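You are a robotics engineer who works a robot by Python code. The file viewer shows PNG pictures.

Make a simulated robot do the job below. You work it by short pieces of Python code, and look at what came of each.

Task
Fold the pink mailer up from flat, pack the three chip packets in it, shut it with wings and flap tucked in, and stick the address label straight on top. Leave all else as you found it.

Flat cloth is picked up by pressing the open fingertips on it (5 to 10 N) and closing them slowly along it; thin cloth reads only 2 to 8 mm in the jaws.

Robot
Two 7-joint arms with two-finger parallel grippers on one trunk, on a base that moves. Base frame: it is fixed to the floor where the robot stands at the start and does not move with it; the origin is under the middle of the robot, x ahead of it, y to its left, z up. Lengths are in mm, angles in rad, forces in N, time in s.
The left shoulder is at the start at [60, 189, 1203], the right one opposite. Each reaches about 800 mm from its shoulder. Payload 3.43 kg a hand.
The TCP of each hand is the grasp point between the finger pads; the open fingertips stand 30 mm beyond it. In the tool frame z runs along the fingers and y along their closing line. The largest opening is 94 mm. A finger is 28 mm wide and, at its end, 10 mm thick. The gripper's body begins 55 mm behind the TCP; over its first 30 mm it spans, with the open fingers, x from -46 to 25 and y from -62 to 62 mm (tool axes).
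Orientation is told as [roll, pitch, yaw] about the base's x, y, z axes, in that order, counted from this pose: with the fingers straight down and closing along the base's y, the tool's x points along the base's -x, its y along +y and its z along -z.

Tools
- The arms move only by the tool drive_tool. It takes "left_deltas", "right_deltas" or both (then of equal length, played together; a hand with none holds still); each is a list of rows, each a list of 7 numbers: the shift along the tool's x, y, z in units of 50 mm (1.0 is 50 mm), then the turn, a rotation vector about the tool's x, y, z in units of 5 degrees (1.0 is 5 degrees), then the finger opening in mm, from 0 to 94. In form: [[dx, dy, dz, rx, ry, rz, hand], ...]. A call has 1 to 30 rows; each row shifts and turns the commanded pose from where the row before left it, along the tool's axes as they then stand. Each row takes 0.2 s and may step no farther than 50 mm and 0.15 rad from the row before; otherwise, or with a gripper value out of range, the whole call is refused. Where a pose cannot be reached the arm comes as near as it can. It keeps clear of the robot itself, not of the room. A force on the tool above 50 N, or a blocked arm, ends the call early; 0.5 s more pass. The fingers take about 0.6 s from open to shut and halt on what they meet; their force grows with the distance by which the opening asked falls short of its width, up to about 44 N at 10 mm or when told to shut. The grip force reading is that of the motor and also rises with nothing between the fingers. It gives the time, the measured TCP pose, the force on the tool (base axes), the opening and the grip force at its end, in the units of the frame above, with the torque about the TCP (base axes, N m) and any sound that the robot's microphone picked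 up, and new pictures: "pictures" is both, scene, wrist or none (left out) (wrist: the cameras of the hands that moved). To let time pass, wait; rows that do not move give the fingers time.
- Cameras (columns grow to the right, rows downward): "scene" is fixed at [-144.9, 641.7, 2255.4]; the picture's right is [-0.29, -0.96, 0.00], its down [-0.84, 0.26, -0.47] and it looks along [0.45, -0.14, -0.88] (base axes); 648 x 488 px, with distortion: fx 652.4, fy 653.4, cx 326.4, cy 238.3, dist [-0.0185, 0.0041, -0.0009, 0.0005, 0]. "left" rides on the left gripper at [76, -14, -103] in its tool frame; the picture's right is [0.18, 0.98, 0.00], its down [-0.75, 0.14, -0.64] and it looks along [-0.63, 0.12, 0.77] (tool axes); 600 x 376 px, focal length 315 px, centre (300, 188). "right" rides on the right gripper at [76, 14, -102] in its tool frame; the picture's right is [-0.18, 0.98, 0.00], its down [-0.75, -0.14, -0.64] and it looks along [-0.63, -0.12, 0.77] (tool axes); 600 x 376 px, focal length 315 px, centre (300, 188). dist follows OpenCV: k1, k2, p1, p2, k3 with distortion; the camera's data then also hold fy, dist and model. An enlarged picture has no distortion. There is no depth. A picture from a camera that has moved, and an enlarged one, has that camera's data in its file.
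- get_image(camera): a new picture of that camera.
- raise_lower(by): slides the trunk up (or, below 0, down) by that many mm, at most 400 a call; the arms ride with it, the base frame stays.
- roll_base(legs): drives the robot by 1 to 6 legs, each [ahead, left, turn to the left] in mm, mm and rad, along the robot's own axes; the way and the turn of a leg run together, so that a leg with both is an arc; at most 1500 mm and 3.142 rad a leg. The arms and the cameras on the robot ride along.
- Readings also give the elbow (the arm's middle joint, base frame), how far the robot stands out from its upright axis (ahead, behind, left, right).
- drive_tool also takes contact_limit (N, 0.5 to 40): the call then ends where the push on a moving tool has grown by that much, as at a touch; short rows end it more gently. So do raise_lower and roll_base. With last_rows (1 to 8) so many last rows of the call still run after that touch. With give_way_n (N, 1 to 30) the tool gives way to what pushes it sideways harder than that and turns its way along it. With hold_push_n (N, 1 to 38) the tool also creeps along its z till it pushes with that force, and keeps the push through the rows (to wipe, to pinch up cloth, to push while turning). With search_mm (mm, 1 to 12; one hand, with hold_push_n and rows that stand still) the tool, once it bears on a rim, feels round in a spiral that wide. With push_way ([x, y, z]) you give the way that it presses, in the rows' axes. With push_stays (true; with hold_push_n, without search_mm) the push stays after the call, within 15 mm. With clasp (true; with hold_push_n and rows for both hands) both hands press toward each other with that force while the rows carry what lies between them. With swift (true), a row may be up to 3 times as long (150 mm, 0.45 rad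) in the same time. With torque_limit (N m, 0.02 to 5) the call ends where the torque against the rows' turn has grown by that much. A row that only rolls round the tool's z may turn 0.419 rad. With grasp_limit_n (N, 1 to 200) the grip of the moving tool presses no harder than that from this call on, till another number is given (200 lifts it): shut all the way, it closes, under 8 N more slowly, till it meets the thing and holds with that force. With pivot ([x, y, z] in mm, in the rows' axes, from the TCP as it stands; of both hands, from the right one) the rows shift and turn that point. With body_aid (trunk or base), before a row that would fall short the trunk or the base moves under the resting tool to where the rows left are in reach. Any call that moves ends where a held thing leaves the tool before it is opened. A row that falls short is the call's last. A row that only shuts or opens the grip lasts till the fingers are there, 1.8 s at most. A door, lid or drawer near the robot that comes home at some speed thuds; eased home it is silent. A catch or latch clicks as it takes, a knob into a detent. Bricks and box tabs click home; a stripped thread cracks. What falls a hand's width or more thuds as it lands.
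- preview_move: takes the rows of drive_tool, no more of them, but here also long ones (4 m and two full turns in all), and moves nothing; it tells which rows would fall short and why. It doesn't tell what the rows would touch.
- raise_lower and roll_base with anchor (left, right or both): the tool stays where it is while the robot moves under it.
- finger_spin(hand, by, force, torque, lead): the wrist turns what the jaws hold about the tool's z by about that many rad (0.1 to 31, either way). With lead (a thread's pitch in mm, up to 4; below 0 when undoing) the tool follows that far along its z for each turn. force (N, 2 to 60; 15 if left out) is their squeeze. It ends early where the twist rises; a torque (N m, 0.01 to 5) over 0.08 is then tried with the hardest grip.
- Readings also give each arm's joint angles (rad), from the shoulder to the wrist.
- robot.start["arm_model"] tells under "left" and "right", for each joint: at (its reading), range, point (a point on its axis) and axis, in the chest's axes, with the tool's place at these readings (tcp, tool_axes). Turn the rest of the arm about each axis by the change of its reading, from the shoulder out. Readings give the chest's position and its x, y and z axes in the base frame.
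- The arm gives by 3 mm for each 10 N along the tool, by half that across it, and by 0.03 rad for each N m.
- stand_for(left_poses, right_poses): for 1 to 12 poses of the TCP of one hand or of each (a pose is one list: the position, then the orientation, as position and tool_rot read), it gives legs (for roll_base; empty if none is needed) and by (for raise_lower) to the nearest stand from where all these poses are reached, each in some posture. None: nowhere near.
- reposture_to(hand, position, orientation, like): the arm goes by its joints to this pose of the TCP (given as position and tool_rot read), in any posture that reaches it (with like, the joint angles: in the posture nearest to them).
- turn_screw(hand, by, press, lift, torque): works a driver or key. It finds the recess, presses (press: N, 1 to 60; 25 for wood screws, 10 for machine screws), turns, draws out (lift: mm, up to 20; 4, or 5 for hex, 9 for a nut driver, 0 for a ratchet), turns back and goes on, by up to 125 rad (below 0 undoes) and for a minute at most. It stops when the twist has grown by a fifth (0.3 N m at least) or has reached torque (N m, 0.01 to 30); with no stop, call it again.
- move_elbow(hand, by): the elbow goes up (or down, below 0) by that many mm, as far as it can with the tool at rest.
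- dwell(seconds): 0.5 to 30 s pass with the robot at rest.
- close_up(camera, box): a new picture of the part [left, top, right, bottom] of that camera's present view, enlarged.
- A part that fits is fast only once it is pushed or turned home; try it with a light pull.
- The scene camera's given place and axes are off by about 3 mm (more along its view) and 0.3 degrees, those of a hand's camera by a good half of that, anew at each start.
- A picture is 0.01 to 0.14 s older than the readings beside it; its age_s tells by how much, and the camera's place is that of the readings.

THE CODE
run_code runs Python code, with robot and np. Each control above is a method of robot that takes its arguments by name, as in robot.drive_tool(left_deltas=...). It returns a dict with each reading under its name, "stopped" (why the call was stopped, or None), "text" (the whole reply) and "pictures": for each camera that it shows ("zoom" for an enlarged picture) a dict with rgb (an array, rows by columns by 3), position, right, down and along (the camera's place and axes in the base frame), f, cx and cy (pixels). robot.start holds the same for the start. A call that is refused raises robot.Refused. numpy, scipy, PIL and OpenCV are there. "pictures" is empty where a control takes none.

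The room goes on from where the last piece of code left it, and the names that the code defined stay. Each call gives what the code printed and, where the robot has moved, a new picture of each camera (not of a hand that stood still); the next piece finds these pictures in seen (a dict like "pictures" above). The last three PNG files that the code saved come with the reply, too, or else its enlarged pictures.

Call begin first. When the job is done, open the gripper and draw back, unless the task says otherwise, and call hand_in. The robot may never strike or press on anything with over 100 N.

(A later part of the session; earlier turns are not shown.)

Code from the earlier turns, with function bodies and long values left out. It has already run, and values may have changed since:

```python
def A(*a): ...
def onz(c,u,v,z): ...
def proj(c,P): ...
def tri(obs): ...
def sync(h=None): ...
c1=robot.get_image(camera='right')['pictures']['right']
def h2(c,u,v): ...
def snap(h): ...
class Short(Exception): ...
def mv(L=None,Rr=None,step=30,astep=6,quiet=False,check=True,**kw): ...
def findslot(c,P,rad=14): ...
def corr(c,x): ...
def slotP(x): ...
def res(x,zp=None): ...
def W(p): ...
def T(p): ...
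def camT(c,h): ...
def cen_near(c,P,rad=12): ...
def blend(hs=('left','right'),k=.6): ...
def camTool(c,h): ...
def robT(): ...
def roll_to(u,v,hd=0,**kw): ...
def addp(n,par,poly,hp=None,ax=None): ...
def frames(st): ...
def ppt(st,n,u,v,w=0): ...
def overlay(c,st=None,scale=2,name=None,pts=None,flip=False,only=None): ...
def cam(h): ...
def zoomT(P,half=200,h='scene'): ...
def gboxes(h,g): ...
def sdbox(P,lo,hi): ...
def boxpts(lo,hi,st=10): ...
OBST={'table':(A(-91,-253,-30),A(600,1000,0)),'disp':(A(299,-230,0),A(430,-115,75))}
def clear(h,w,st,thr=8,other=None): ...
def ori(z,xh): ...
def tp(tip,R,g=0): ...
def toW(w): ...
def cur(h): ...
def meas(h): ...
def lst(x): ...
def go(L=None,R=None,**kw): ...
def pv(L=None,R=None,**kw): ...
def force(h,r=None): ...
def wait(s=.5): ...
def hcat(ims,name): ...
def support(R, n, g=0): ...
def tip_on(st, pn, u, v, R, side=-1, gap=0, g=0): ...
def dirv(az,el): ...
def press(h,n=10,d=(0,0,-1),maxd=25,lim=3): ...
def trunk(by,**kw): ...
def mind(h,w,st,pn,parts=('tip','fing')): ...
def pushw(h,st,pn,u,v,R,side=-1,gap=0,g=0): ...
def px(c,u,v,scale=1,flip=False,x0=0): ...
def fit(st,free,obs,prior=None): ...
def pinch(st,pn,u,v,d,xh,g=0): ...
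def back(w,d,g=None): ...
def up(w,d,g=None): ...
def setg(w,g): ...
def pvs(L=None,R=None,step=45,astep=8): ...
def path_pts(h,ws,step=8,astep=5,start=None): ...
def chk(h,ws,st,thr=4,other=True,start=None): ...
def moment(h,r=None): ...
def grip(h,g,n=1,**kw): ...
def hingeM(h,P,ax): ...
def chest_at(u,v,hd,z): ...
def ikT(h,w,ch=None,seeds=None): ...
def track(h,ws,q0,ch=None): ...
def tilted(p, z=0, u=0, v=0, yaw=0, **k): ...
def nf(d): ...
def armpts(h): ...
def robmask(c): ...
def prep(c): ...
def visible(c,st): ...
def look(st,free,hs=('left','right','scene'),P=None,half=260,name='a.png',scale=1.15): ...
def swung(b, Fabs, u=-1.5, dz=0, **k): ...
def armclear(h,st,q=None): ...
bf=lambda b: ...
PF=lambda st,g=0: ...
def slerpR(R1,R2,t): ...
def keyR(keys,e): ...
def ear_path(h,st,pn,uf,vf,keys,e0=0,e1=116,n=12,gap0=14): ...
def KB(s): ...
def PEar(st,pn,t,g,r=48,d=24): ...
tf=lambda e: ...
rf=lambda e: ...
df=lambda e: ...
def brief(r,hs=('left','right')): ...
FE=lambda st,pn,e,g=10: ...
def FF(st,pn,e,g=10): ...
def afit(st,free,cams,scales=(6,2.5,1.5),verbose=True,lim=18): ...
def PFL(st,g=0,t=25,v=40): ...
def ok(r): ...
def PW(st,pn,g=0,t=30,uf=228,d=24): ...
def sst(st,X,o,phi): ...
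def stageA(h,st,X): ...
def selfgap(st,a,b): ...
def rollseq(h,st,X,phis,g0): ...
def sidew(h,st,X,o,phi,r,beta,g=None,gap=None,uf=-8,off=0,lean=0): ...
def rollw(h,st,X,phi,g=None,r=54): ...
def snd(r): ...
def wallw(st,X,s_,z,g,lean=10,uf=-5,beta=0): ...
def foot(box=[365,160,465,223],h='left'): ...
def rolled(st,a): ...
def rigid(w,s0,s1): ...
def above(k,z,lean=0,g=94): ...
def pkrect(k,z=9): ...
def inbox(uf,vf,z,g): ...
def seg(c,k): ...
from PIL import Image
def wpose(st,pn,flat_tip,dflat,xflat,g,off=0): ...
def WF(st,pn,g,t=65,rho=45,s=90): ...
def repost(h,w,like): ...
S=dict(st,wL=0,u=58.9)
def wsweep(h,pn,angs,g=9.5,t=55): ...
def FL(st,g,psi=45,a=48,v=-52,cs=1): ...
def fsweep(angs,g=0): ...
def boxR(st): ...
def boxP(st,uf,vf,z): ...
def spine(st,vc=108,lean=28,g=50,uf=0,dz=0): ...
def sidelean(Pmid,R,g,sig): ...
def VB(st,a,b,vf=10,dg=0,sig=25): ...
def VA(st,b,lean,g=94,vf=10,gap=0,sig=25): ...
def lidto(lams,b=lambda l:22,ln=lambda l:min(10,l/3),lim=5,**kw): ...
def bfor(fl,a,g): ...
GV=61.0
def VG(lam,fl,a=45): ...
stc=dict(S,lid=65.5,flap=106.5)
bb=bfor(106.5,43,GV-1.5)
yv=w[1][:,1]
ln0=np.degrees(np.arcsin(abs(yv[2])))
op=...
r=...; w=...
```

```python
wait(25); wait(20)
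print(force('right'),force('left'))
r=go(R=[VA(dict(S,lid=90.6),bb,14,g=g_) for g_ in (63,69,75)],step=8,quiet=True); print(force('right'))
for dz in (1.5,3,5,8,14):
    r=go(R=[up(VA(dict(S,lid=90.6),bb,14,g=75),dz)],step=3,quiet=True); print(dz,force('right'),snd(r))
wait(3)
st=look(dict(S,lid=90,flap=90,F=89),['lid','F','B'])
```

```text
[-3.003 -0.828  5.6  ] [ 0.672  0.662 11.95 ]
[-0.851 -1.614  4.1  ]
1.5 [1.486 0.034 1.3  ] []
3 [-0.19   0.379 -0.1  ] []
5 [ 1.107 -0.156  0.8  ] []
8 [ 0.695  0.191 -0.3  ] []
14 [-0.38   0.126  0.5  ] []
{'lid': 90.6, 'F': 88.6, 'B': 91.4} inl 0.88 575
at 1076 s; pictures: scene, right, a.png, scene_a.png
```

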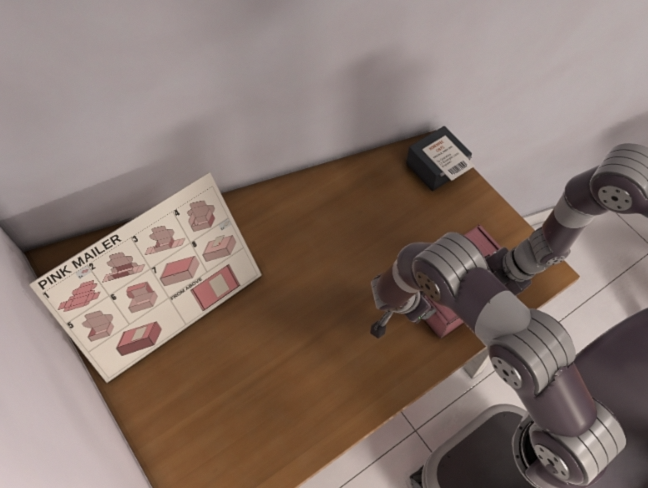

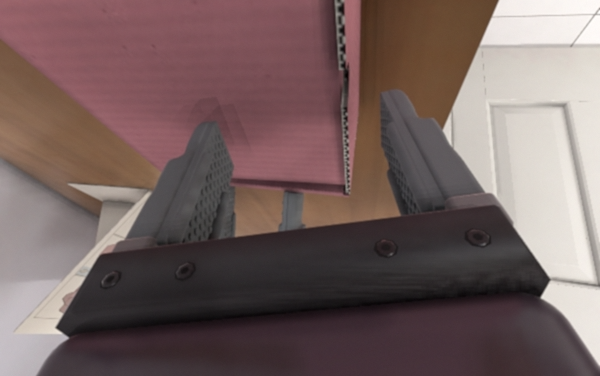

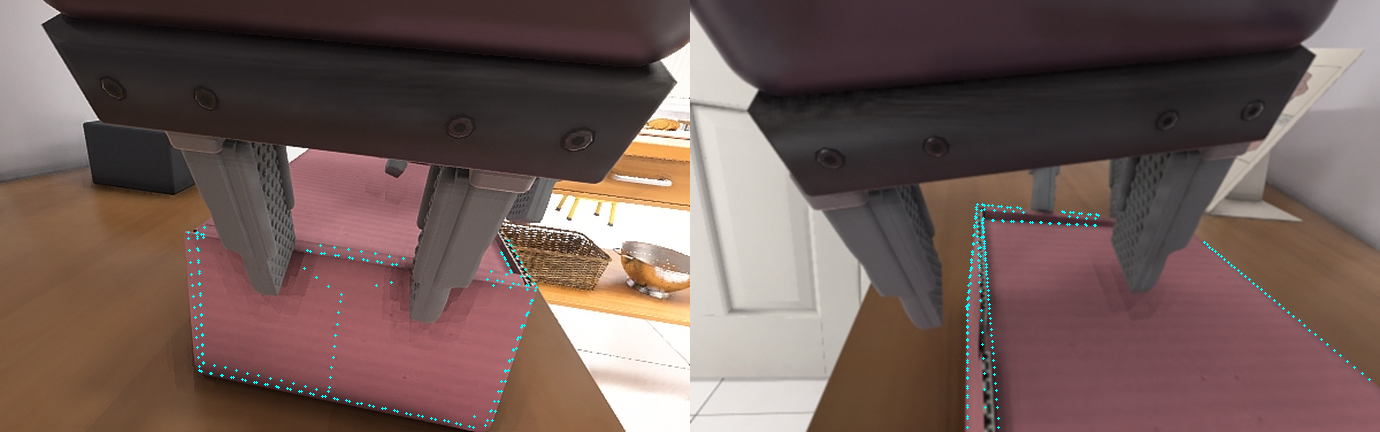

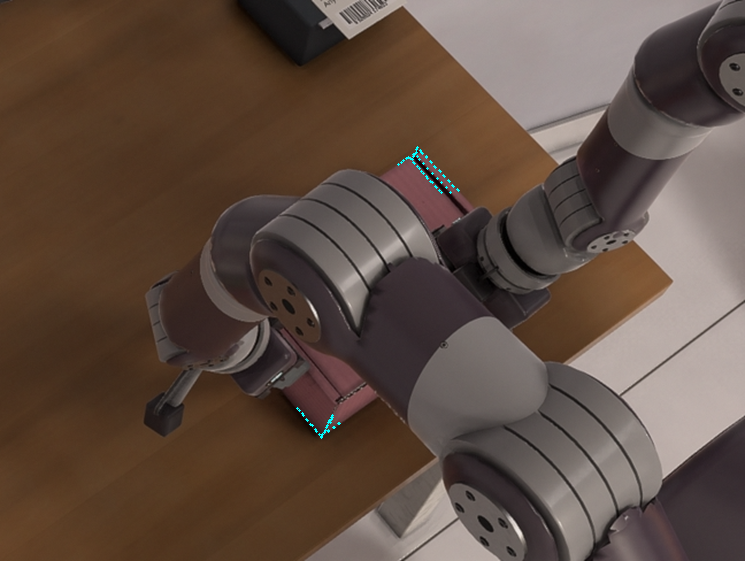

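```python
S.update(lid=90.3,flap=90,F=89.5,wL=90,wR=90,B=91.2)
r=go(R=[up(cur('right'),60)],step=15); 
r=go(L=[up(cur('left'),6)],step=2,quiet=True)
r=go(L=[up(back(cur('left'),40),20)],step=12); ok(r)
Lw=[tp((40,260,200),ori(dirv(-40,55),(-0.7,0.7,0)),50), tp((30,330,210),ori(dirv(-15,52),(-1,0.3,0)),50)]
Rw=[tp((10,-100,200),ori(dirv(20,60),(-0.8,-0.6,0)),60), tp((20,-170,210),ori(dirv(0,60),(-1,0,0)),60)]
print(pvs(L=Lw),pvs(R=Rw))
r=go(L=Lw,R=Rw,step=25,astep=5); blend()
st=look(S,['u','v','yaw','lid','F','B'],hs=('scene',),half=150)
```

```text
t=1077.5 stop=None
  right: tip=[  3.8  28.3 148.7] err=[-0.8 -1.3 -2.5] 0.1deg F=[-1.  -0.1 -1. ] w=75.1 q=[-0.3   0.44  0.73  1.86 -0.96 -0.42 -0.34]
t=1080.0 stop=None
  left: tip=[ 55.9 146.8 135.2] err=[-1.   0.4 -0.5] 0.2deg F=[0.1 0.3 0.6] w=50.1 q=[ 0.09  0.78  0.38  1.67 -2.16 -0.6   0.57]
ok ok
t=1084.3 stop=None
  left: tip=[ 30.4 331.2 209. ] err=[ 0.4  1.3 -1. ] 0.2deg F=[-0.7  0.2  0.9] w=50.1 q=[ 0.59  0.21  0.77  1.98 -1.08 -0.56  0.23]
  right: tip=[  19.4 -169.5  207.2] err=[-0.6  0.4 -2.8] 0.2deg F=[ 0.7 -0.3  0.7] w=60.4 q=[ 0.05  0.02  0.86  2.09 -0.07 -0.36  0.03]
{'u': 57.3, 'v': 7.4, 'yaw': -0.4, 'lid': 90.1, 'F': 89.0, 'B': 90.0} inl 0.99 535
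at 1084 s; pictures: scene, right, left, scene_a.png
```

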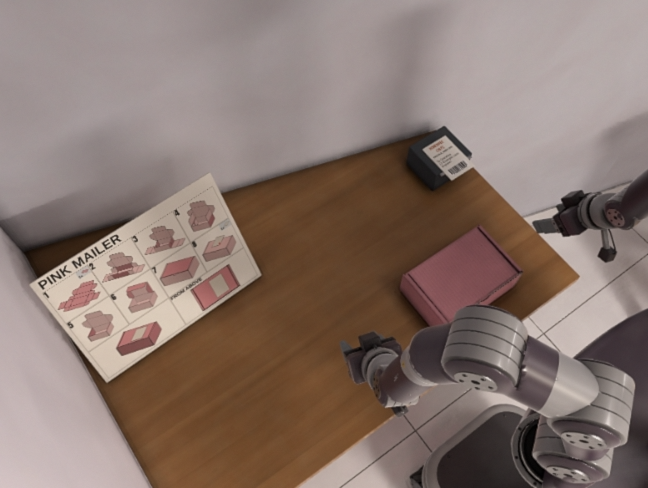

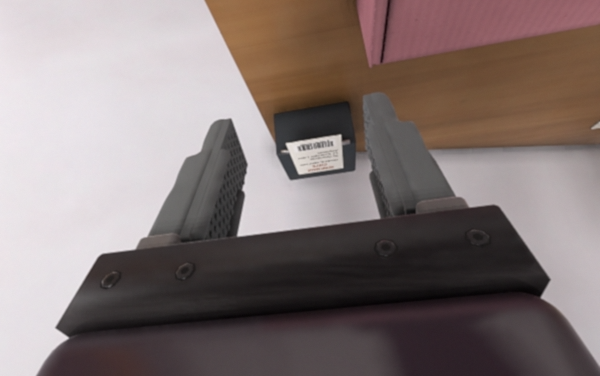

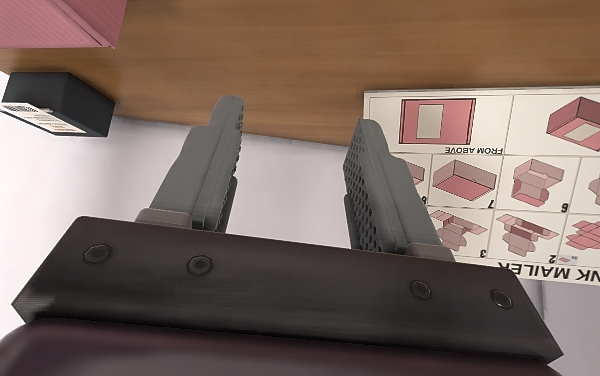

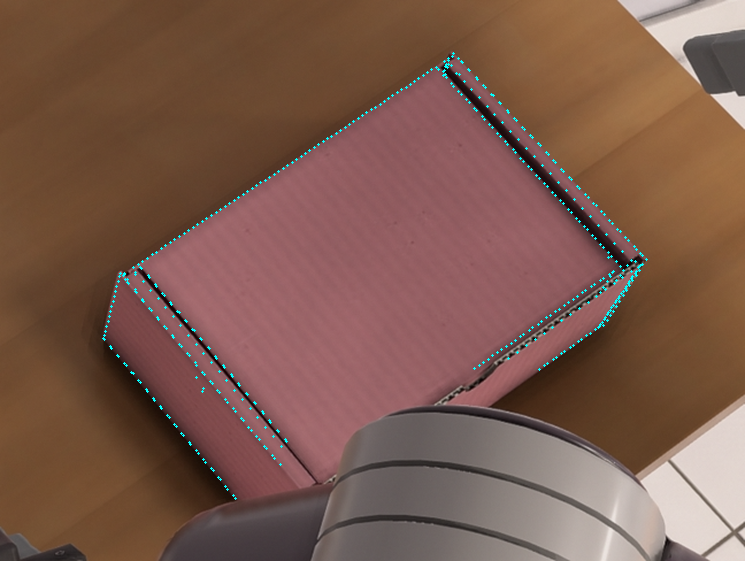

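```python
S=dict(st,B=90.5,u=57.6)
cs_=zoomT(A(340,-172,75),110,'scene')
r=go(R=[tp((170,-172,170),ori(dirv(0,72),(-1,0,0)),94)],step=30,astep=5); ok(r); blend(('right',))
c1=zoomT(A(335,-172,70),115,'right')
Image.fromarray(cs_['rgb']).save('d0.png'); Image.fromarray(c1['rgb']).save('d1.png')
print(c1['rgb'].shape,cs_['rgb'].shape)
```

```text
PREVIEW chunk 0 of 6 : right hand would fall short: row 5, 6 (row 5: the arm can't take that pose from this posture; short by 14.0 mm and 0.017 rad; another posture of the arm reaches the last pose; with body_aid the robot looks for a place from which the rows are in reach)
Traceback (most recent call last):
  File "code160", line 3, in <module>
    r=go(R=[tp((170,-172,170),ori(dirv(0,72),(-1,0,0)),94)],step=30,astep=5); ok(r); blend(('right',))
  File "code20", line 107, in go
    def go(L=None,R=None,**kw): return mv(lst(L),lst(R),**kw)
                                       ~~^^^^^^^^^^^^^^^^^^^^
  File "code14", line 9, in mv
    if 'every row is in reach' not in t: print('PREVIEW chunk',i,'of',n,':',t); raise Short()
                                                                                ^^^^^^^^^^^^^
Short
at 1084 s; pictures: scene, 1410_zoom.png
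```

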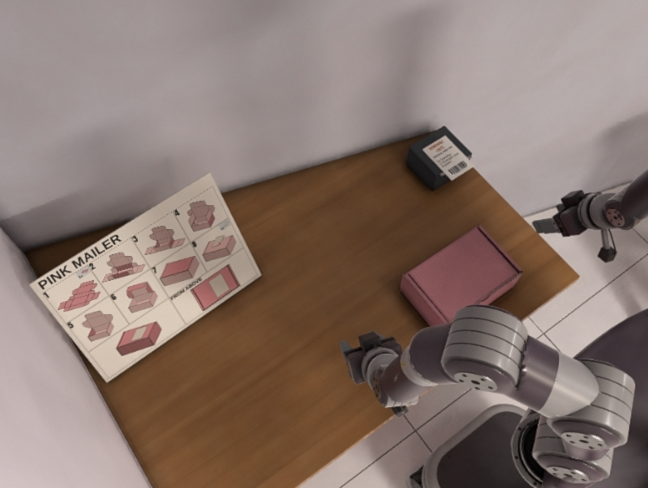

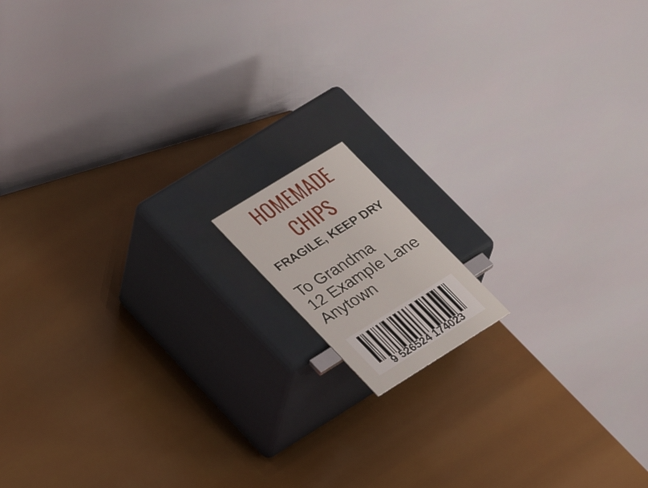

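```python
Image.fromarray(cs_['rgb']).save('d0.png')
w=tp((220,-172,150),ori(dirv(0,52),(-1,0,0)),94)
print(pvs(R=[w]))
r=go(R=[w],step=30,astep=5); ok(r); blend(('right',))
c1=zoomT(A(335,-172,70),110,'right')
Image.fromarray(c1['rgb']).save('d1.png')
print(c1['rgb'].shape,cs_['rgb'].shape)
```

```text
ok
t=1086.3 stop=None
  right: tip=[ 220.7 -169.9  148.9] err=[ 0.7  2.2 -1. ] 0.4deg F=[-0.4 -0.3 -0.6] w=93.7 q=[ 0.03  0.65  0.7   1.36 -0.04 -0.24  0.02]
(376, 600, 3) (488, 648, 3)
at 1086 s; pictures: scene, right, d0.png, d1.png
```

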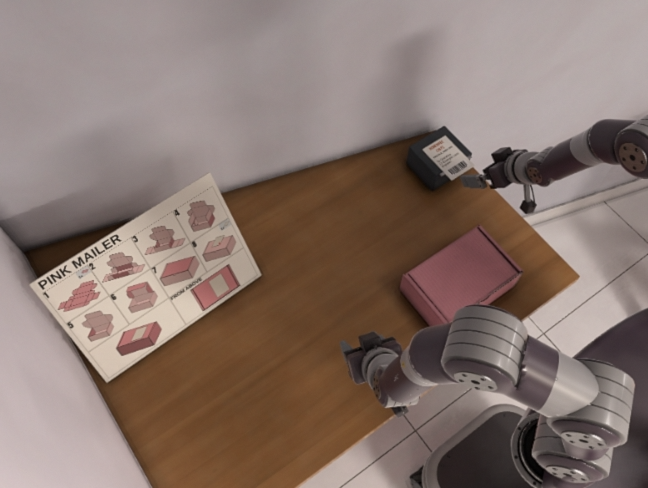

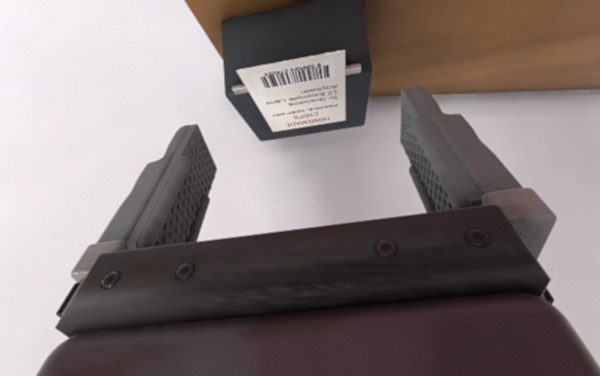

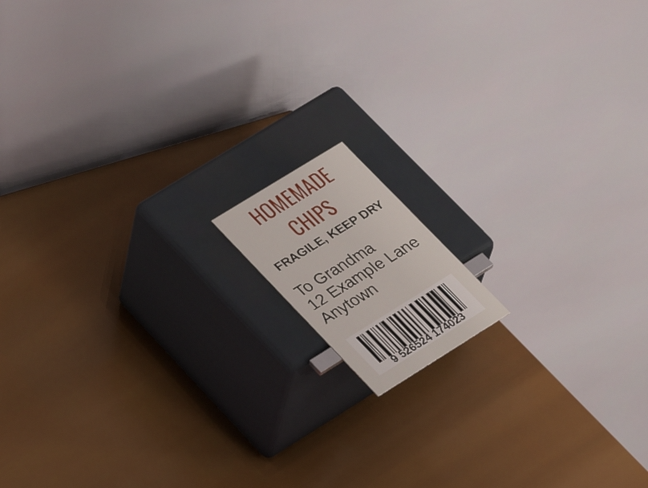

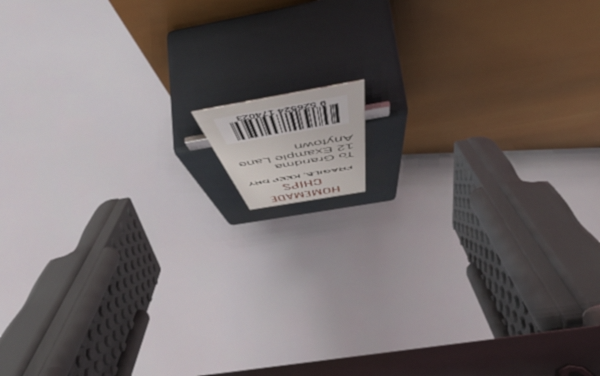

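```python
pts={'nearL':((378,396),(365,79.5)),'nearR':((510.5,313.5),(191,111.5)),'farL':((211.5,219.5),(366,190.5)),'farR':((343,141.5),(249,209.5)),
     'barL':((319,370),(389.5,103)),'barR':((493,263),(185.5,140)),'topFL':((138,207),(396,199)),'topFR':((341,87),(232,224)),
     'botNL':((271,456),None)}
LP={}
for k,(a,b) in pts.items():
    if b is None: print(k,onz(cs_,*a,0)); continue
    t_=tri([(cs_,*a),(c1,*b)]); print(k,t_); LP[k]=t_[0] if isinstance(t_,tuple) else t_
print(np.linalg.norm(LP['nearL']-LP['nearR']),np.linalg.norm(LP['farL']-LP['farR']),np.linalg.norm(LP['nearL']-LP['farL']),np.linalg.norm(LP['nearR']-LP['farR']))
print(onz(c1,168,33,0),onz(cs_,119,305,0))
```

```text
nearL (array([ 264.729, -137.07 ,   78.448]), [0.2, 0.2])
nearR (array([ 263.694, -211.903,   79.094]), [0.4, 0.4])
farL (array([ 378.556, -137.348,   77.977]), [1.0, 1.0])
farR (array([ 377.915, -213.223,   78.128]), [0.7, 0.7])
barL (array([ 290.514, -125.904,   75.523]), [0.9, 0.9])
barR (array([ 289.234, -224.217,   76.502]), [1.2, 1.2])
topFL (array([ 403.921, -116.5  ,   76.16 ]), [0.6, 0.6])
topFR (array([ 402.234, -231.945,   76.884]), [1.8, 1.8])
botNL [ 299.942 -121.345    0.   ]
74.8431730351703 75.87742049420547 113.82914449774299 114.23320756358966
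[ 304.446 -234.035    0.   ] [ 404.524 -117.163    0.   ]
at 1086 s; pictures: none, as the robot has not moved
```

```python
def HP_(tip,p,g,az=0):
    z=dirv(az,p); x=A(np.sin(np.radians(az)),-np.cos(np.radians(az)),0)
    return tp(tip,ori(z,x),g)
LV=-174.9; LZ=78.3
for nm,w in (('grasp',HP_((283,LV,LZ),3,20)),('pre',HP_((230,LV,LZ+3),3,20)),('place8',HP_((20,7.4,96),8,0)),('place20',HP_((20,7.4,100),20,0))):
    so=[q for q in ikT('right',w) if q[5]<0]
    print(nm,clear('right',w,S,thr=25),[np.round(q,2) for q in so[:2]], [armclear('right',S,q) for q in so[:1]])
print(OBST)
Rw=[tp((215,-190,150),ori(dirv(0,35),(-0.3,-0.5,-0.3)),40),HP_((215,-180,120),20,24),HP_((235,LV,LZ+2),3,24)]
print(pvs(R=Rw+[HP_((283,LV,LZ),3,20)]),chk('right',Rw,S,thr=15))
```

```text
grasp {'body2:B': 23.3, 'body2:eBR': 23.3, 'body2:oR': 19.2, 'wrist:oR': 23.2, 'body2:sR': 19.2, 'wrist:sR': 23.2, 'tip+:disp': 16.5, 'tip-:disp': 20.4, 'body:table': 20.8} [array([ 0.05,  1.47,  0.6 ,  0.84, -0.04, -1.29, -1.56]), array([ 0.05,  1.61,  0.25,  1.14, -0.04, -1.37, -1.57])] [{'fore:lid': 33, 'fore:eFR': 25, 'fore:eBR': 30, 'fore:wR': 33, 'fore:oR': 20, 'fore:sR': 20, 'fore:iR': 27}]
pre {'body:B': 23.3, 'body:eBR': 23.3, 'body2:eBR': 23.5, 'body:oR': 19.2, 'body2:oR': 19.3, 'wrist:oR': 23.6, 'body:sR': 19.2, 'body2:sR': 19.3, 'wrist:sR': 23.6, 'body:table': 23.8} [array([ 0.05,  1.35,  0.75,  0.99, -0.04, -1.47, -1.57]), array([ 0.05,  1.52,  0.36,  1.31, -0.04, -1.56, -1.57])] [{'fore:F': 26, 'fore:lid': 34, 'fore:flap': 39, 'fore:eFR': 25, 'fore:wR': 34, 'fore:oR': 21, 'fore:sR': 21, 'fore:iR': 27}]
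place8 {'tip+:F': 9.5, 'fing+:F': 4.1, 'tip-:F': 18.8, 'fing-:F': 18.1, 'tip+:lid': 3.5, 'fing+:lid': 4.0, 'tip-:lid': 13.4, 'fing-:lid': 17.8, 'tip+:flap': 8.0, 'fing+:flap': 4.0, 'tip-:flap': 18.0, 'fing-:flap': 18.0} [array([-0.97,  1.12,  1.  ,  1.36,  0.97, -1.62, -1.29]), array([-0.97,  1.36,  0.54,  1.7 ,  0.97, -1.7 , -1.19])] [{}]
place20 {'tip+:F': 18.8, 'fing+:F': 14.8, 'tip+:lid': 7.8, 'fing+:lid': 14.6, 'tip-:lid': 17.3, 'tip+:flap': 17.7, 'fing+:flap': 14.6} [array([-0.92,  0.92,  1.  ,  1.54,  0.87, -1.42, -1.31]), array([-0.92,  1.18,  0.56,  1.86,  0.86, -1.51, -1.21])] [{}]
{'table': (array([ -91., -253.,  -30.]), array([ 600., 1000.,    0.])), 'disp': (array([ 299., -230.,    0.]), array([ 430., -115.,   75.]))}
ok {}
at 1086 s; pictures: scene
```

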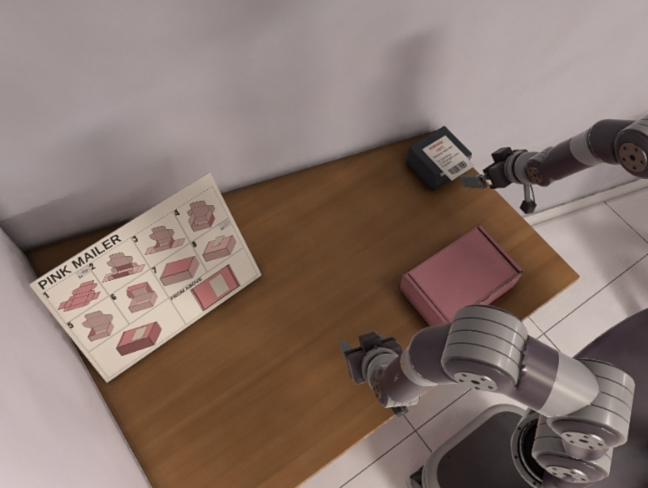

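```python
r=go(R=Rw[:2],step=20,astep=5); ok(r); blend(('right',))
r=go(R=[HP_((245,LV,LZ+1),4,26)],step=10,astep=4,contact_limit=5); ok(r); blend(('right',))
c2=zoomT(A(275,LV,LZ),55,'right'); cs2=zoomT(A(170,-120,80),230,'scene')
Image.fromarray(c2['rgb']).save('d1.png'); Image.fromarray(cs2['rgb']).save('d0.png')
for k in ('nearL','nearR','barR','barL'): print(k,proj(c2,LP[k]))
```

```text
t=1090.8 stop=None
  right: tip=[ 215.3 -180.7  119.9] err=[ 0.3 -0.9 -0.1] 0.4deg F=[0.2 0.3 1.1] w=24.0 q=[ 0.08  0.86  0.98  1.22 -0.07 -1.14 -1.56]
t=1093.6 stop=None
  right: tip=[ 245.1 -175.7   80.7] err=[ 0.1 -0.7  1.4] 0.2deg F=[ 1.1 -0.7  0.5] w=26.7 q=[ 0.05  1.31  0.87  0.82 -0.04 -1.36 -1.57]
nearL [[324.428 316.653]]
nearR [[270.926  62.645]]
barR [[268.078 -18.256]]
barL [[330.998 297.839]]
at 1094 s; pictures: scene, right, d1.png, d0.png
```

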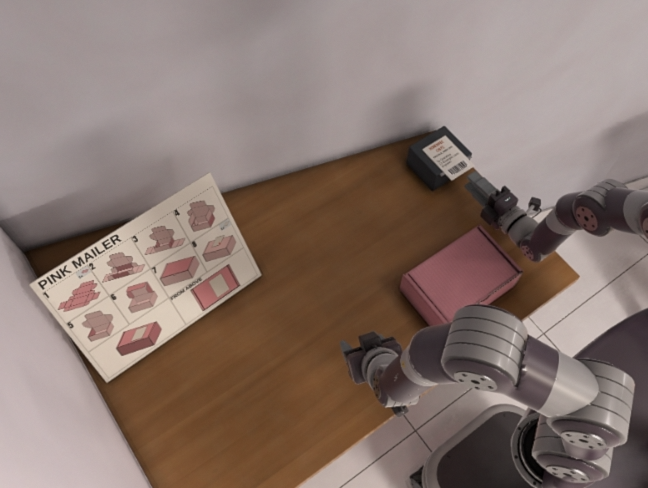

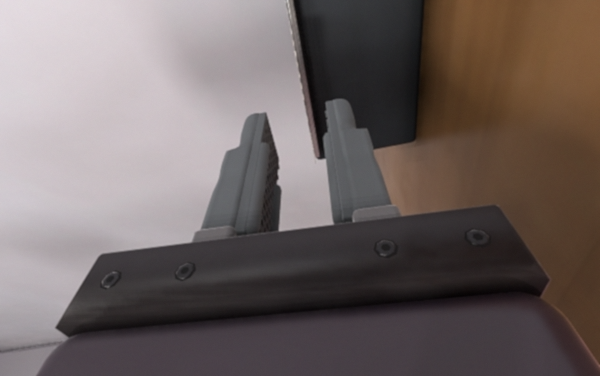

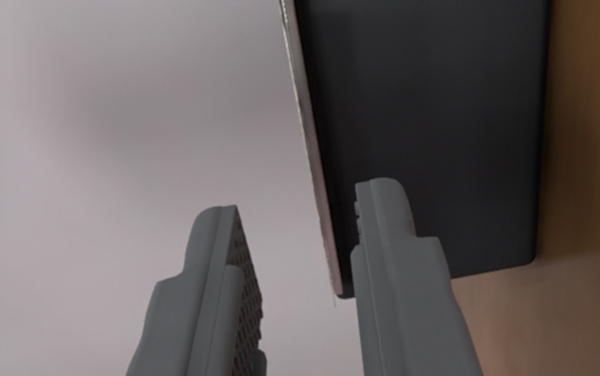

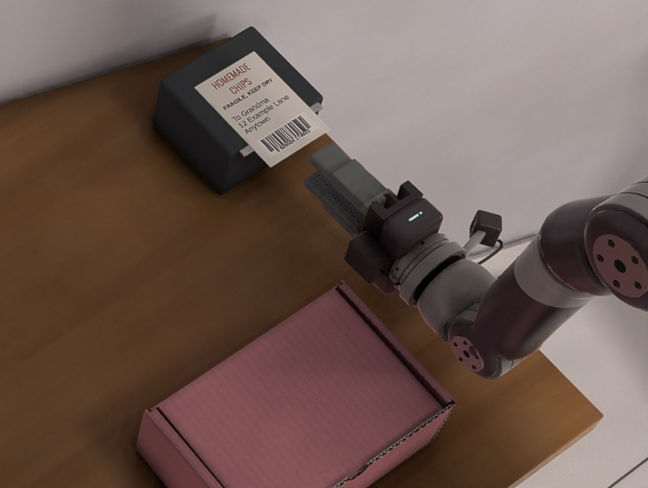

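```python
print(c2['position'],c2['f'])
r=robot.close_up(camera='right',box=[265,60,395,175]); c3=camT(r['pictures']['zoom'],'right')
Image.fromarray(c3['rgb']).resize((1200,752),Image.LANCZOS).save('d1.png')
print(tri([(c1,365,79.5),(c2,335,306)]))
for z in (74,75,76,77):
    a=onz(c1,365,79.5,z); b=onz(c1,191,111.5,z); print(z,a,b,proj(c3,a)*2,proj(c3,b)*2,proj(c3,(a+b)/2)*2)
```

```text
[ 107.321 -250.761   74.688] 629.6
(array([ 270.047, -136.497,   74.64 ]), [0.1, 0.1])
74 [ 270.886 -136.376   74.   ] [ 270.633 -213.765   74.   ] [[511.26  668.633]] [[ 356.328 -188.998]] [[444.646 299.886]]
75 [ 269.453 -136.509   75.   ] [ 269.202 -213.323   75.   ] [[502.38  677.871]] [[ 344.919 -174.783]] [[434.656 311.145]]
76 [ 268.02  -136.643   76.   ] [ 267.771 -212.882   76.   ] [[493.398 687.215]] [[ 333.391 -160.421]] [[424.557 322.529]]
77 [ 266.587 -136.776   77.   ] [ 266.339 -212.44    77.   ] [[484.312 696.667]] [[ 321.743 -145.908]] [[414.345 334.039]]
at 1094 s; pictures: d1.png
```

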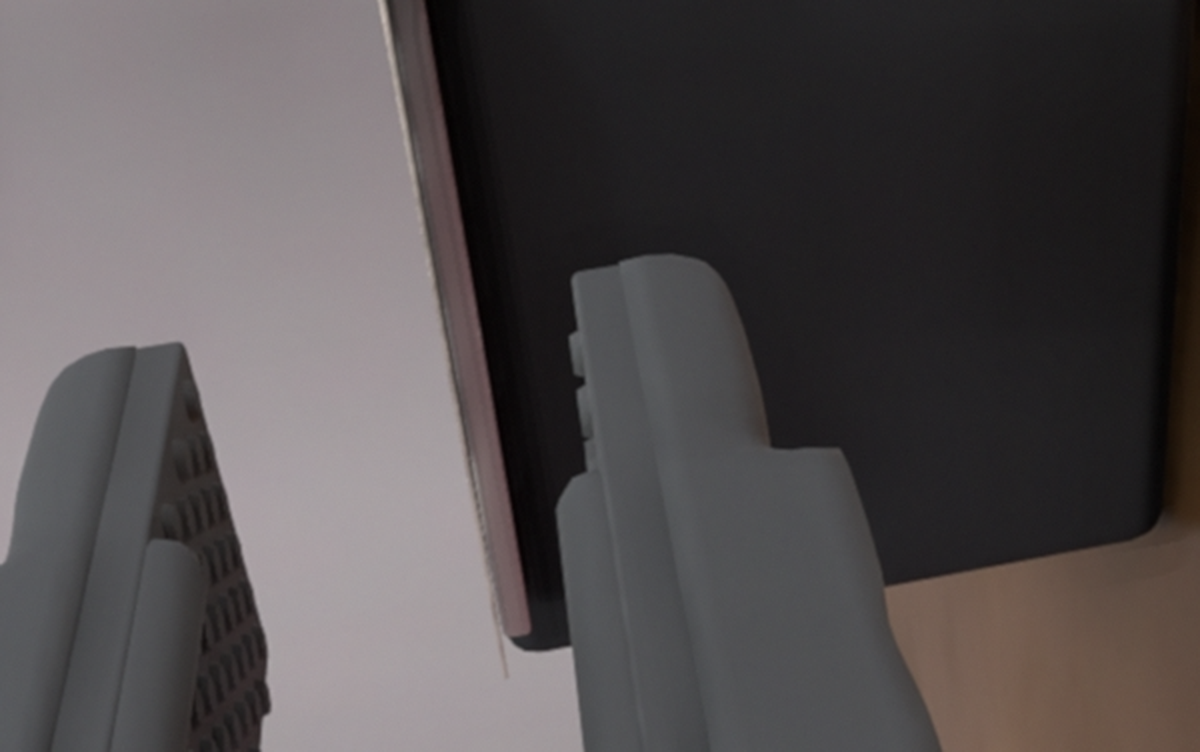

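```python
for k in ('farL','farR'): print(k,onz(c1,*pts[k][1],74.8))
for k in ('barL','barR'): print(k,onz(c1,*pts[k][1],73.5),onz(c1,*pts[k][1],74.5))
LZ=74.7; LV=-175.0
r=go(R=[HP_((258,LV,LZ+0.3),3,20)],step=6,astep=3,contact_limit=4); ok(r); blend(('right',))
r=go(R=[HP_((288.5,LV,LZ),3,20)],step=5,astep=3,contact_limit=2.5); ok(r); blend(('right',))
r=go(R=[HP_((288.5,LV,LZ),3,12)]*2,step=5)
r=robot.close_up(camera='right',box=[235,50,395,175]); c3=camT(r['pictures']['zoom'],'right')
Image.fromarray(c3['rgb']).save('d1.png')
cs2=zoomT(A(300,LV,75),100,'scene'); Image.fromarray(cs2['rgb']).save('d0.png')
```

```text
farL [ 384.159 -136.222   74.8  ]
farR [ 384.608 -213.974   74.8  ]
barL [ 292.459 -124.952   73.5  ] [ 290.872 -125.17    74.5  ]
barR [ 292.795 -224.387   73.5  ] [ 291.205 -223.869   74.5  ]
t=1094.7 stop=None
  right: tip=[ 257.6 -175.7   75. ] err=[-0.4 -0.6 -0.1] 0.3deg F=[-0.5 -0.3  0.6] w=20.3 q=[ 0.05  1.39  0.81  0.75 -0.04 -1.34 -1.56]
t=1096.6 stop=None
  right: tip=[ 289.6 -174.3   75.4] err=[1.1 0.8 0.6] 0.3deg F=[ 0.7 -0.2  0.2] w=20.3 q=[ 0.04  1.47  0.71  0.67 -0.04 -1.23 -1.56]
t=1097.1 stop=None
  right: tip=[ 289.1 -175.9   72.4] err=[ 0.6 -0.8 -2.3] 0.2deg F=[-0.4 -0.3 -0.8] w=12.4 q=[ 0.04  1.47  0.71  0.67 -0.03 -1.23 -1.56]
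at 1097 s; pictures: scene, right, d1.png, d0.png
```

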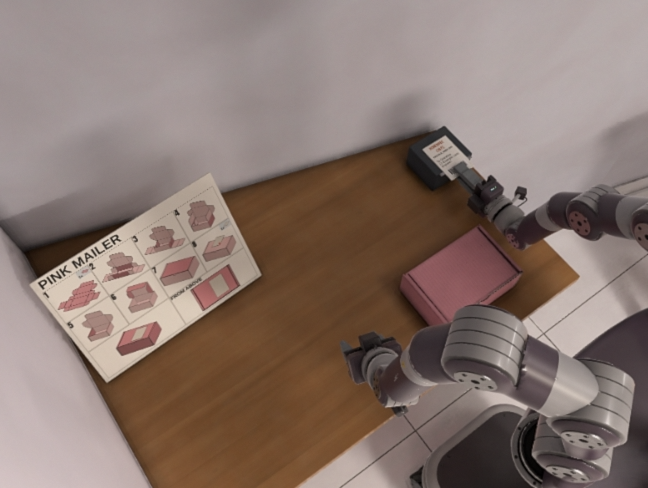

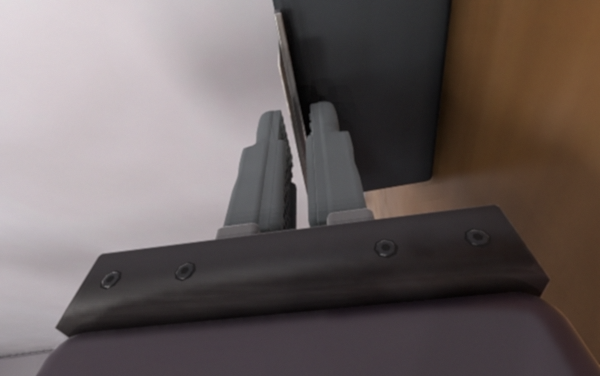

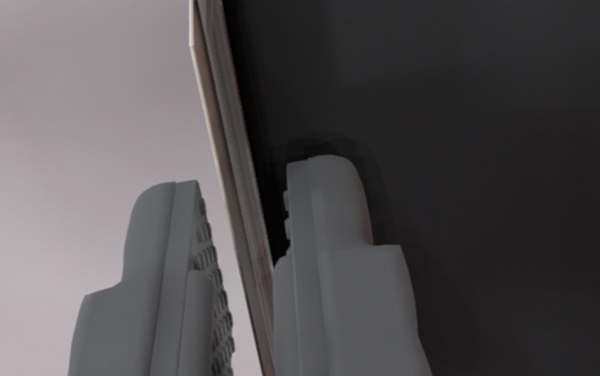

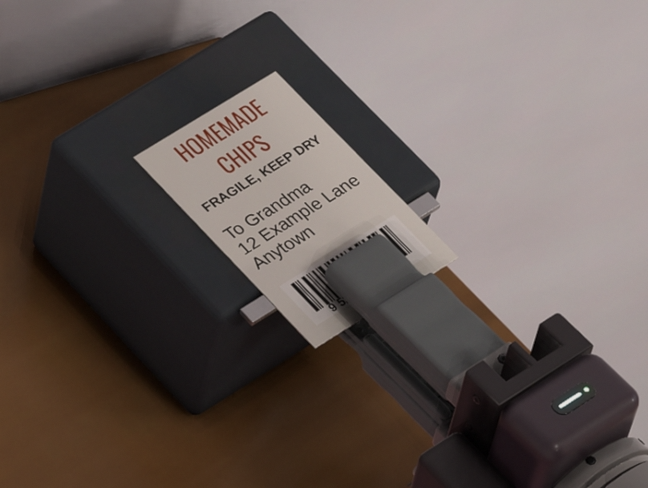

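```python
def servo(h,w,n=3,tol=0.7):
    for i in range(n):
        m=meas(h); e=(w[0]+30*w[1][:,2])-(m[0]+30*m[1][:,2])
        if np.linalg.norm(e)<tol: break
        c=cur(h); go(**{h[0].upper():[(c[0]+0.8*e,w[1],w[2])]*2},quiet=True)
    m=meas(h); print('servo',h,np.round(m[0]+30*m[1][:,2],1))
servo('right',HP_((287.5,LV,LZ),3,12))
r=grip('right',0,2); print(force('right'),r['right_grip_force'])
cs2=zoomT(A(300,LV,75),100,'scene'); Image.fromarray(cs2['rgb']).save('d0.png')
r=robot.close_up(camera='right',box=[215,0,415,175]); c3=camT(r['pictures']['zoom'],'right')
Image.fromarray(c3['rgb']).save('d1.png')
```

```text
servo right [ 287.2 -174.4   75.3]
t=1099.7 stop=None
  right: tip=[ 289.1 -174.9   76.5] err=[1.5 0.7 0.1] 0.7deg F=[-0.1  0.   2. ] w=0.2 q=[ 0.05  1.47  0.71  0.67 -0.04 -1.24 -1.56]
[-0.104  0.035  2.05 ] 38.1
at 1100 s; pictures: scene, right, d0.png, d1.png
```

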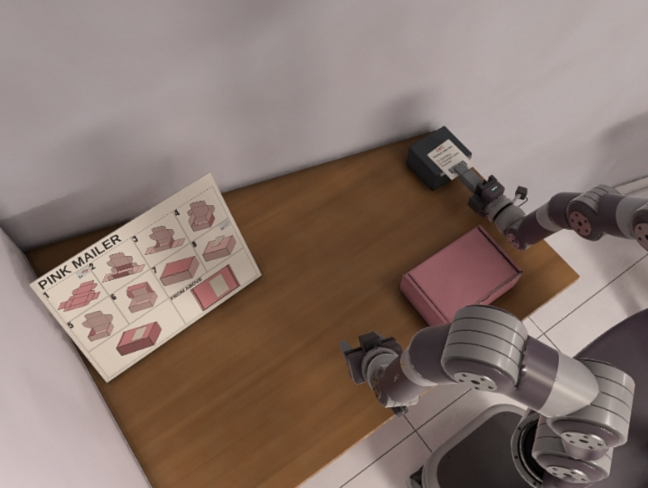

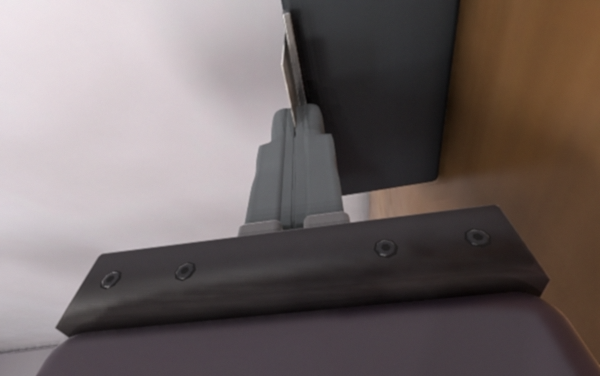

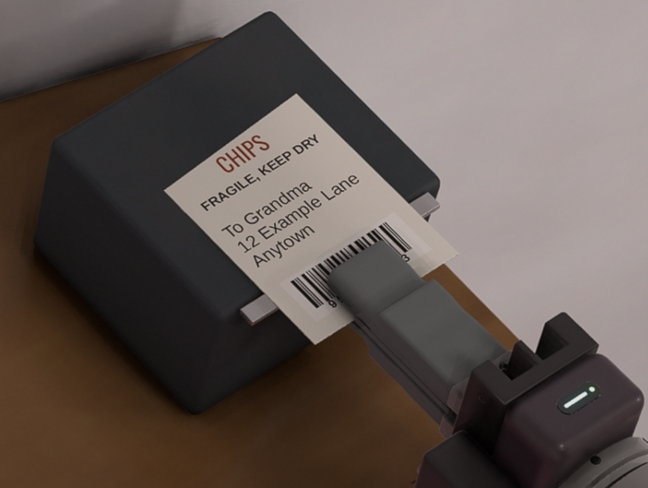

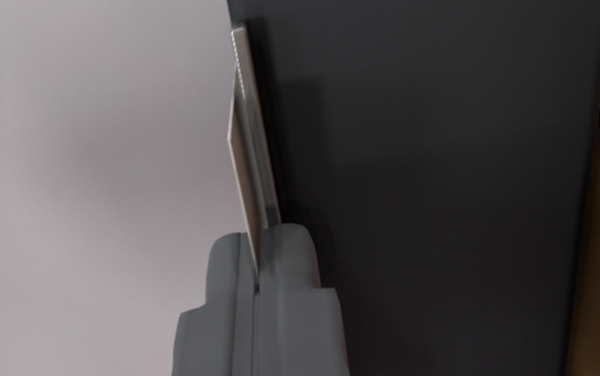

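```python
for tip,p in (((287.5,LV,LZ+3),2),((286.5,LV,LZ+7),2),((284,LV,LZ+15),2),((278,LV,LZ+35),2)):
    r=go(R=[HP_(tip,p,0)],step=3,astep=2,contact_limit=6); print(force('right'),snd(r)); ok(r)
cs2=zoomT(A(310,LV,95),110,'scene'); Image.fromarray(cs2['rgb']).save('d0.png')
r=robot.close_up(camera='right',box=[180,0,420,175]); c3=camT(r['pictures']['zoom'],'right')
Image.fromarray(c3['rgb']).save('d1.png')
```

```text
t=1100.5 stop=None
  right: tip=[ 288.7 -174.8   76.7] err=[ 1.2  0.3 -1.1] 0.4deg F=[ 0.4 -1.   2. ] w=0.2 q=[ 0.05  1.48  0.71  0.66 -0.04 -1.25 -1.56]
[ 0.413 -0.98   2.   ] []
t=1101.3 stop=None
  right: tip=[ 287.3 -174.2   80.7] err=[ 0.8  0.9 -1. ] 0.3deg F=[-0.4 -0.7 -0.4] w=0.2 q=[ 0.05  1.45  0.73  0.69 -0.03 -1.26 -1.56]
[-0.441 -0.697 -0.4  ] []
t=1102.4 stop=None
  right: tip=[ 283.7 -174.8   88.6] err=[-0.3  0.3 -1.1] 0.3deg F=[ 0.2 -0.9 -0.8] w=0.2 q=[ 0.05  1.4   0.76  0.72 -0.04 -1.27 -1.57]
[ 0.223 -0.917 -0.8  ] []
t=1104.1 stop=None
  right: tip=[ 277.3 -175.3  107.9] err=[-0.7 -0.2 -1.8] 0.3deg F=[-0.3  0.4  0.4] w=0.2 q=[ 0.05  1.29  0.82  0.8  -0.04 -1.31 -1.57]
[-0.285  0.411  0.4  ] []
at 1104 s; pictures: scene, right, d0.png, d1.png
```

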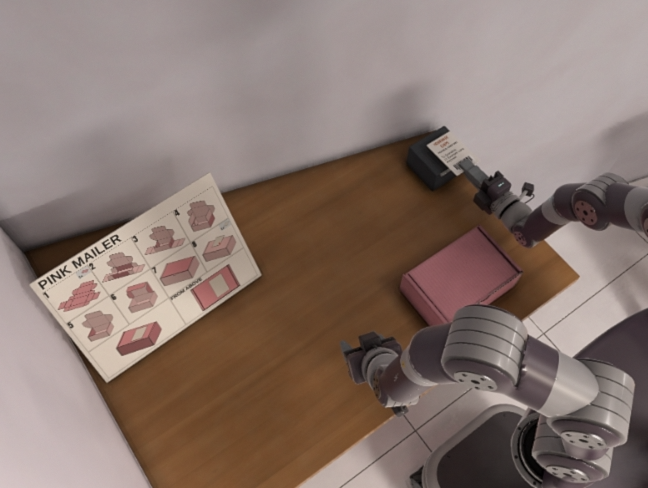

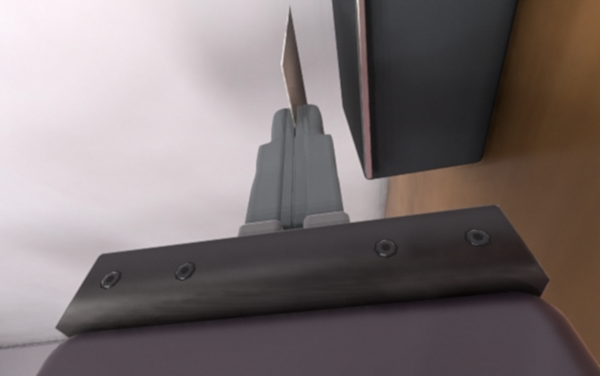

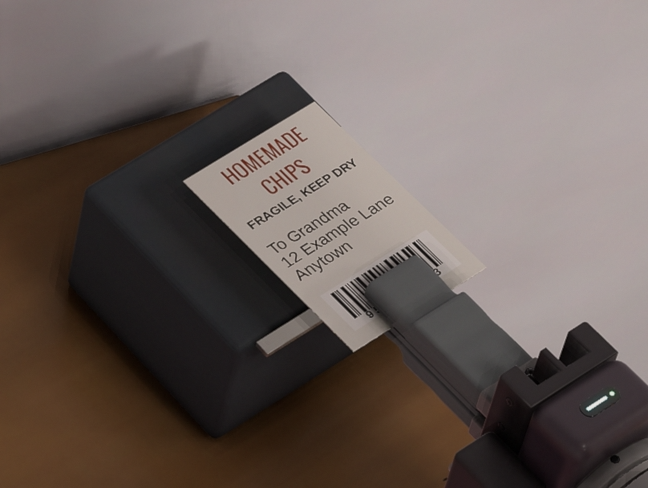

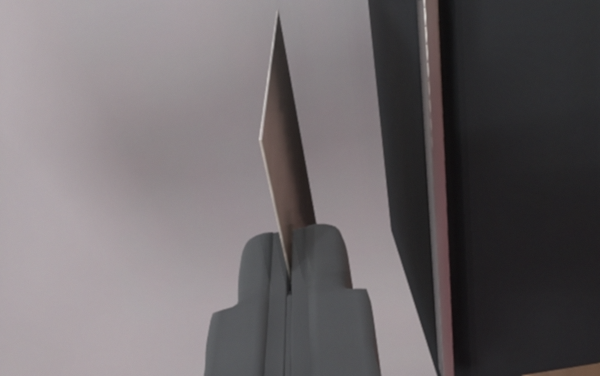

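```python
UT=S['u']-36.5
Rw=[HP_((240,LV,160),6,0),HP_((130,-110,175),10,0),HP_((UT+10,S['v'],160),10,0),HP_((UT,S['v'],125),10,0)]
print(pvs(R=Rw+[HP_((UT,S['v'],99),10,0),HP_((UT-50,S['v'],110),10,0)]),chk('right',Rw,S,thr=15))
print(S)
```

```text
n=13 right hand would fall short: row 12, 13 (row 12: the arm would meet the robot's body; short by 16.0 mm and 0.0 rad; the last pose is in reach with the trunk moved by -250.0 mm; with body_aid the robot looks for a place from which the rows are in reach) {}
{'u': 57.6, 'v': 7.4, 'yaw': -0.4, 'F': 89.0, 'B': 90.5, 'lid': 90.1, 'eBL': 89.3, 'eFL': 91.0, 'eFR': 88.5, 'eBR': 90.5, 'wR': 90, 'pitch': 0, 'roll': 0, 'z': 0, 'oR': 88.9, 'sR': 90.0, 'iR': 90.0, 'oL': 90.3, 'sL': 90.0, 'iL': 90.0, 'wL': 90, 'flap': 90}
at 1104 s; pictures: scene
```

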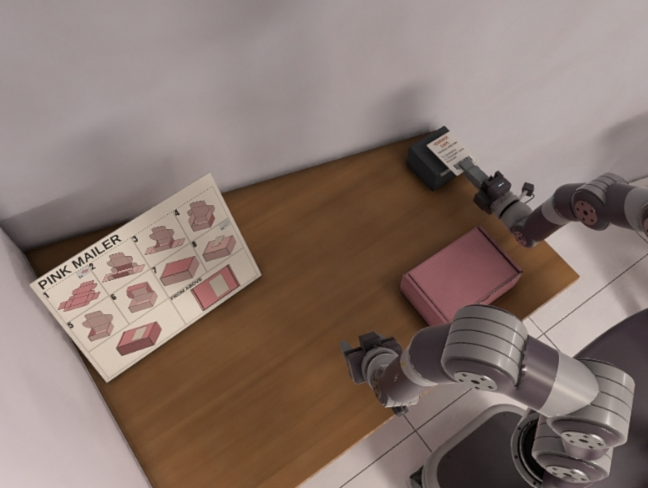

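```python
r=go(R=Rw[:1]+[HP_((200,-150,175),10,0)],step=15,astep=3); ok(r)
print(robT())
r=roll_to(-458,30,0); sync(); print(robT())
print(cur('right')[0],cur('left')[0])
Rw=[HP_((UT+30,-40,170),10,0),HP_((UT+5,S['v'],150),10,0),HP_((UT,S['v'],125),10,0)]
print(pvs(R=Rw+[HP_((UT,S['v'],99),10,0),HP_((UT-50,S['v'],110),10,0)]),chk('right',Rw,S,thr=15))
```

```text
t=1106.3 stop=None
  right: tip=[ 199.2 -149.   174.3] err=[-0.8  1.  -0.6] 0.3deg F=[ 0.  -0.5 -0.3] w=0.2 q=[-0.03  0.73  1.09  1.3   0.04 -1.37 -1.57]
(array([-388.443,   30.744]), np.float64(0.8114589885493224))
robot (array([-457.337,   24.382]), np.float64(0.009318075366170575)) None ['stops so far: 1, the hardest at 51 N']
(array([-457.337,   24.382]), np.float64(0.009318075366170575))
[ 100.933 -157.361  179.6  ] [-49.194 328.901 231.8  ]
ok {}
at 1108 s; pictures: scene, right, left
```

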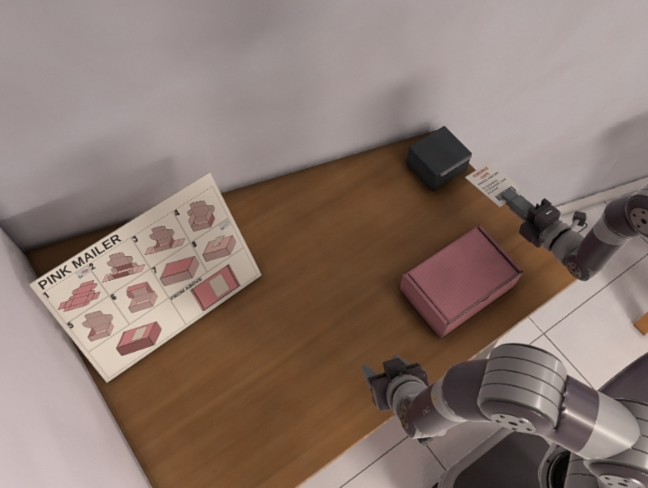

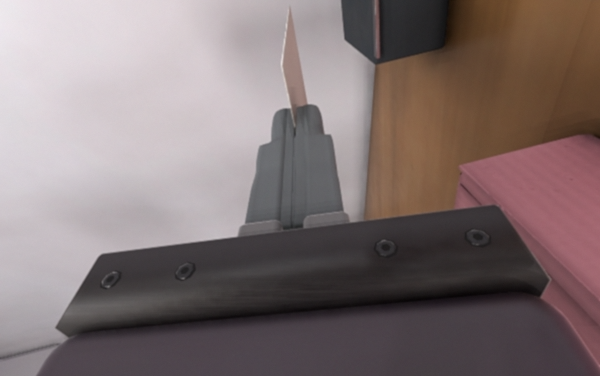

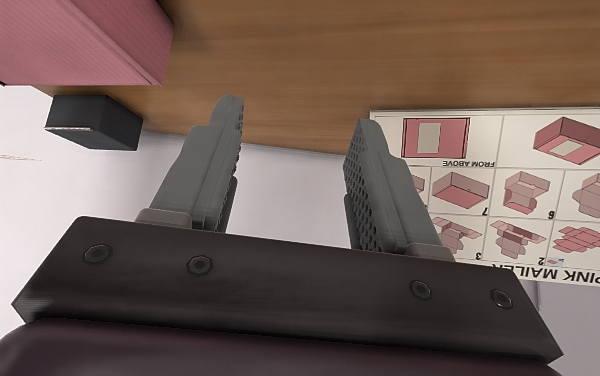

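```python
cb=zoomT(A(S['u'],S['v'],82),135,'scene'); Image.fromarray(cb['rgb']).resize((1296,976),Image.LANCZOS).save('d0.png')
r=go(R=Rw,step=15,astep=3); ok(r); blend(('right',)); servo('right',Rw[-1])
ch_=zoomT(A(S['u'],S['v'],82),135,'scene'); Image.fromarray(ch_['rgb']).resize((1296,976),Image.LANCZOS).save('d1.png')
mR=meas('right')
```

```text
t=1112.3 stop=None
  right: tip=[ 20.5   6.5 125.2] err=[-0.6 -1.   0.2] 0.2deg F=[-0.6  0.3  0.4] w=0.2 q=[-0.74  0.88  1.16  1.23  0.72 -1.49 -1.48]
servo right [ 20.2   5.9 125.3]
at 1114 s; pictures: scene, right, d0.png, d1.png
```

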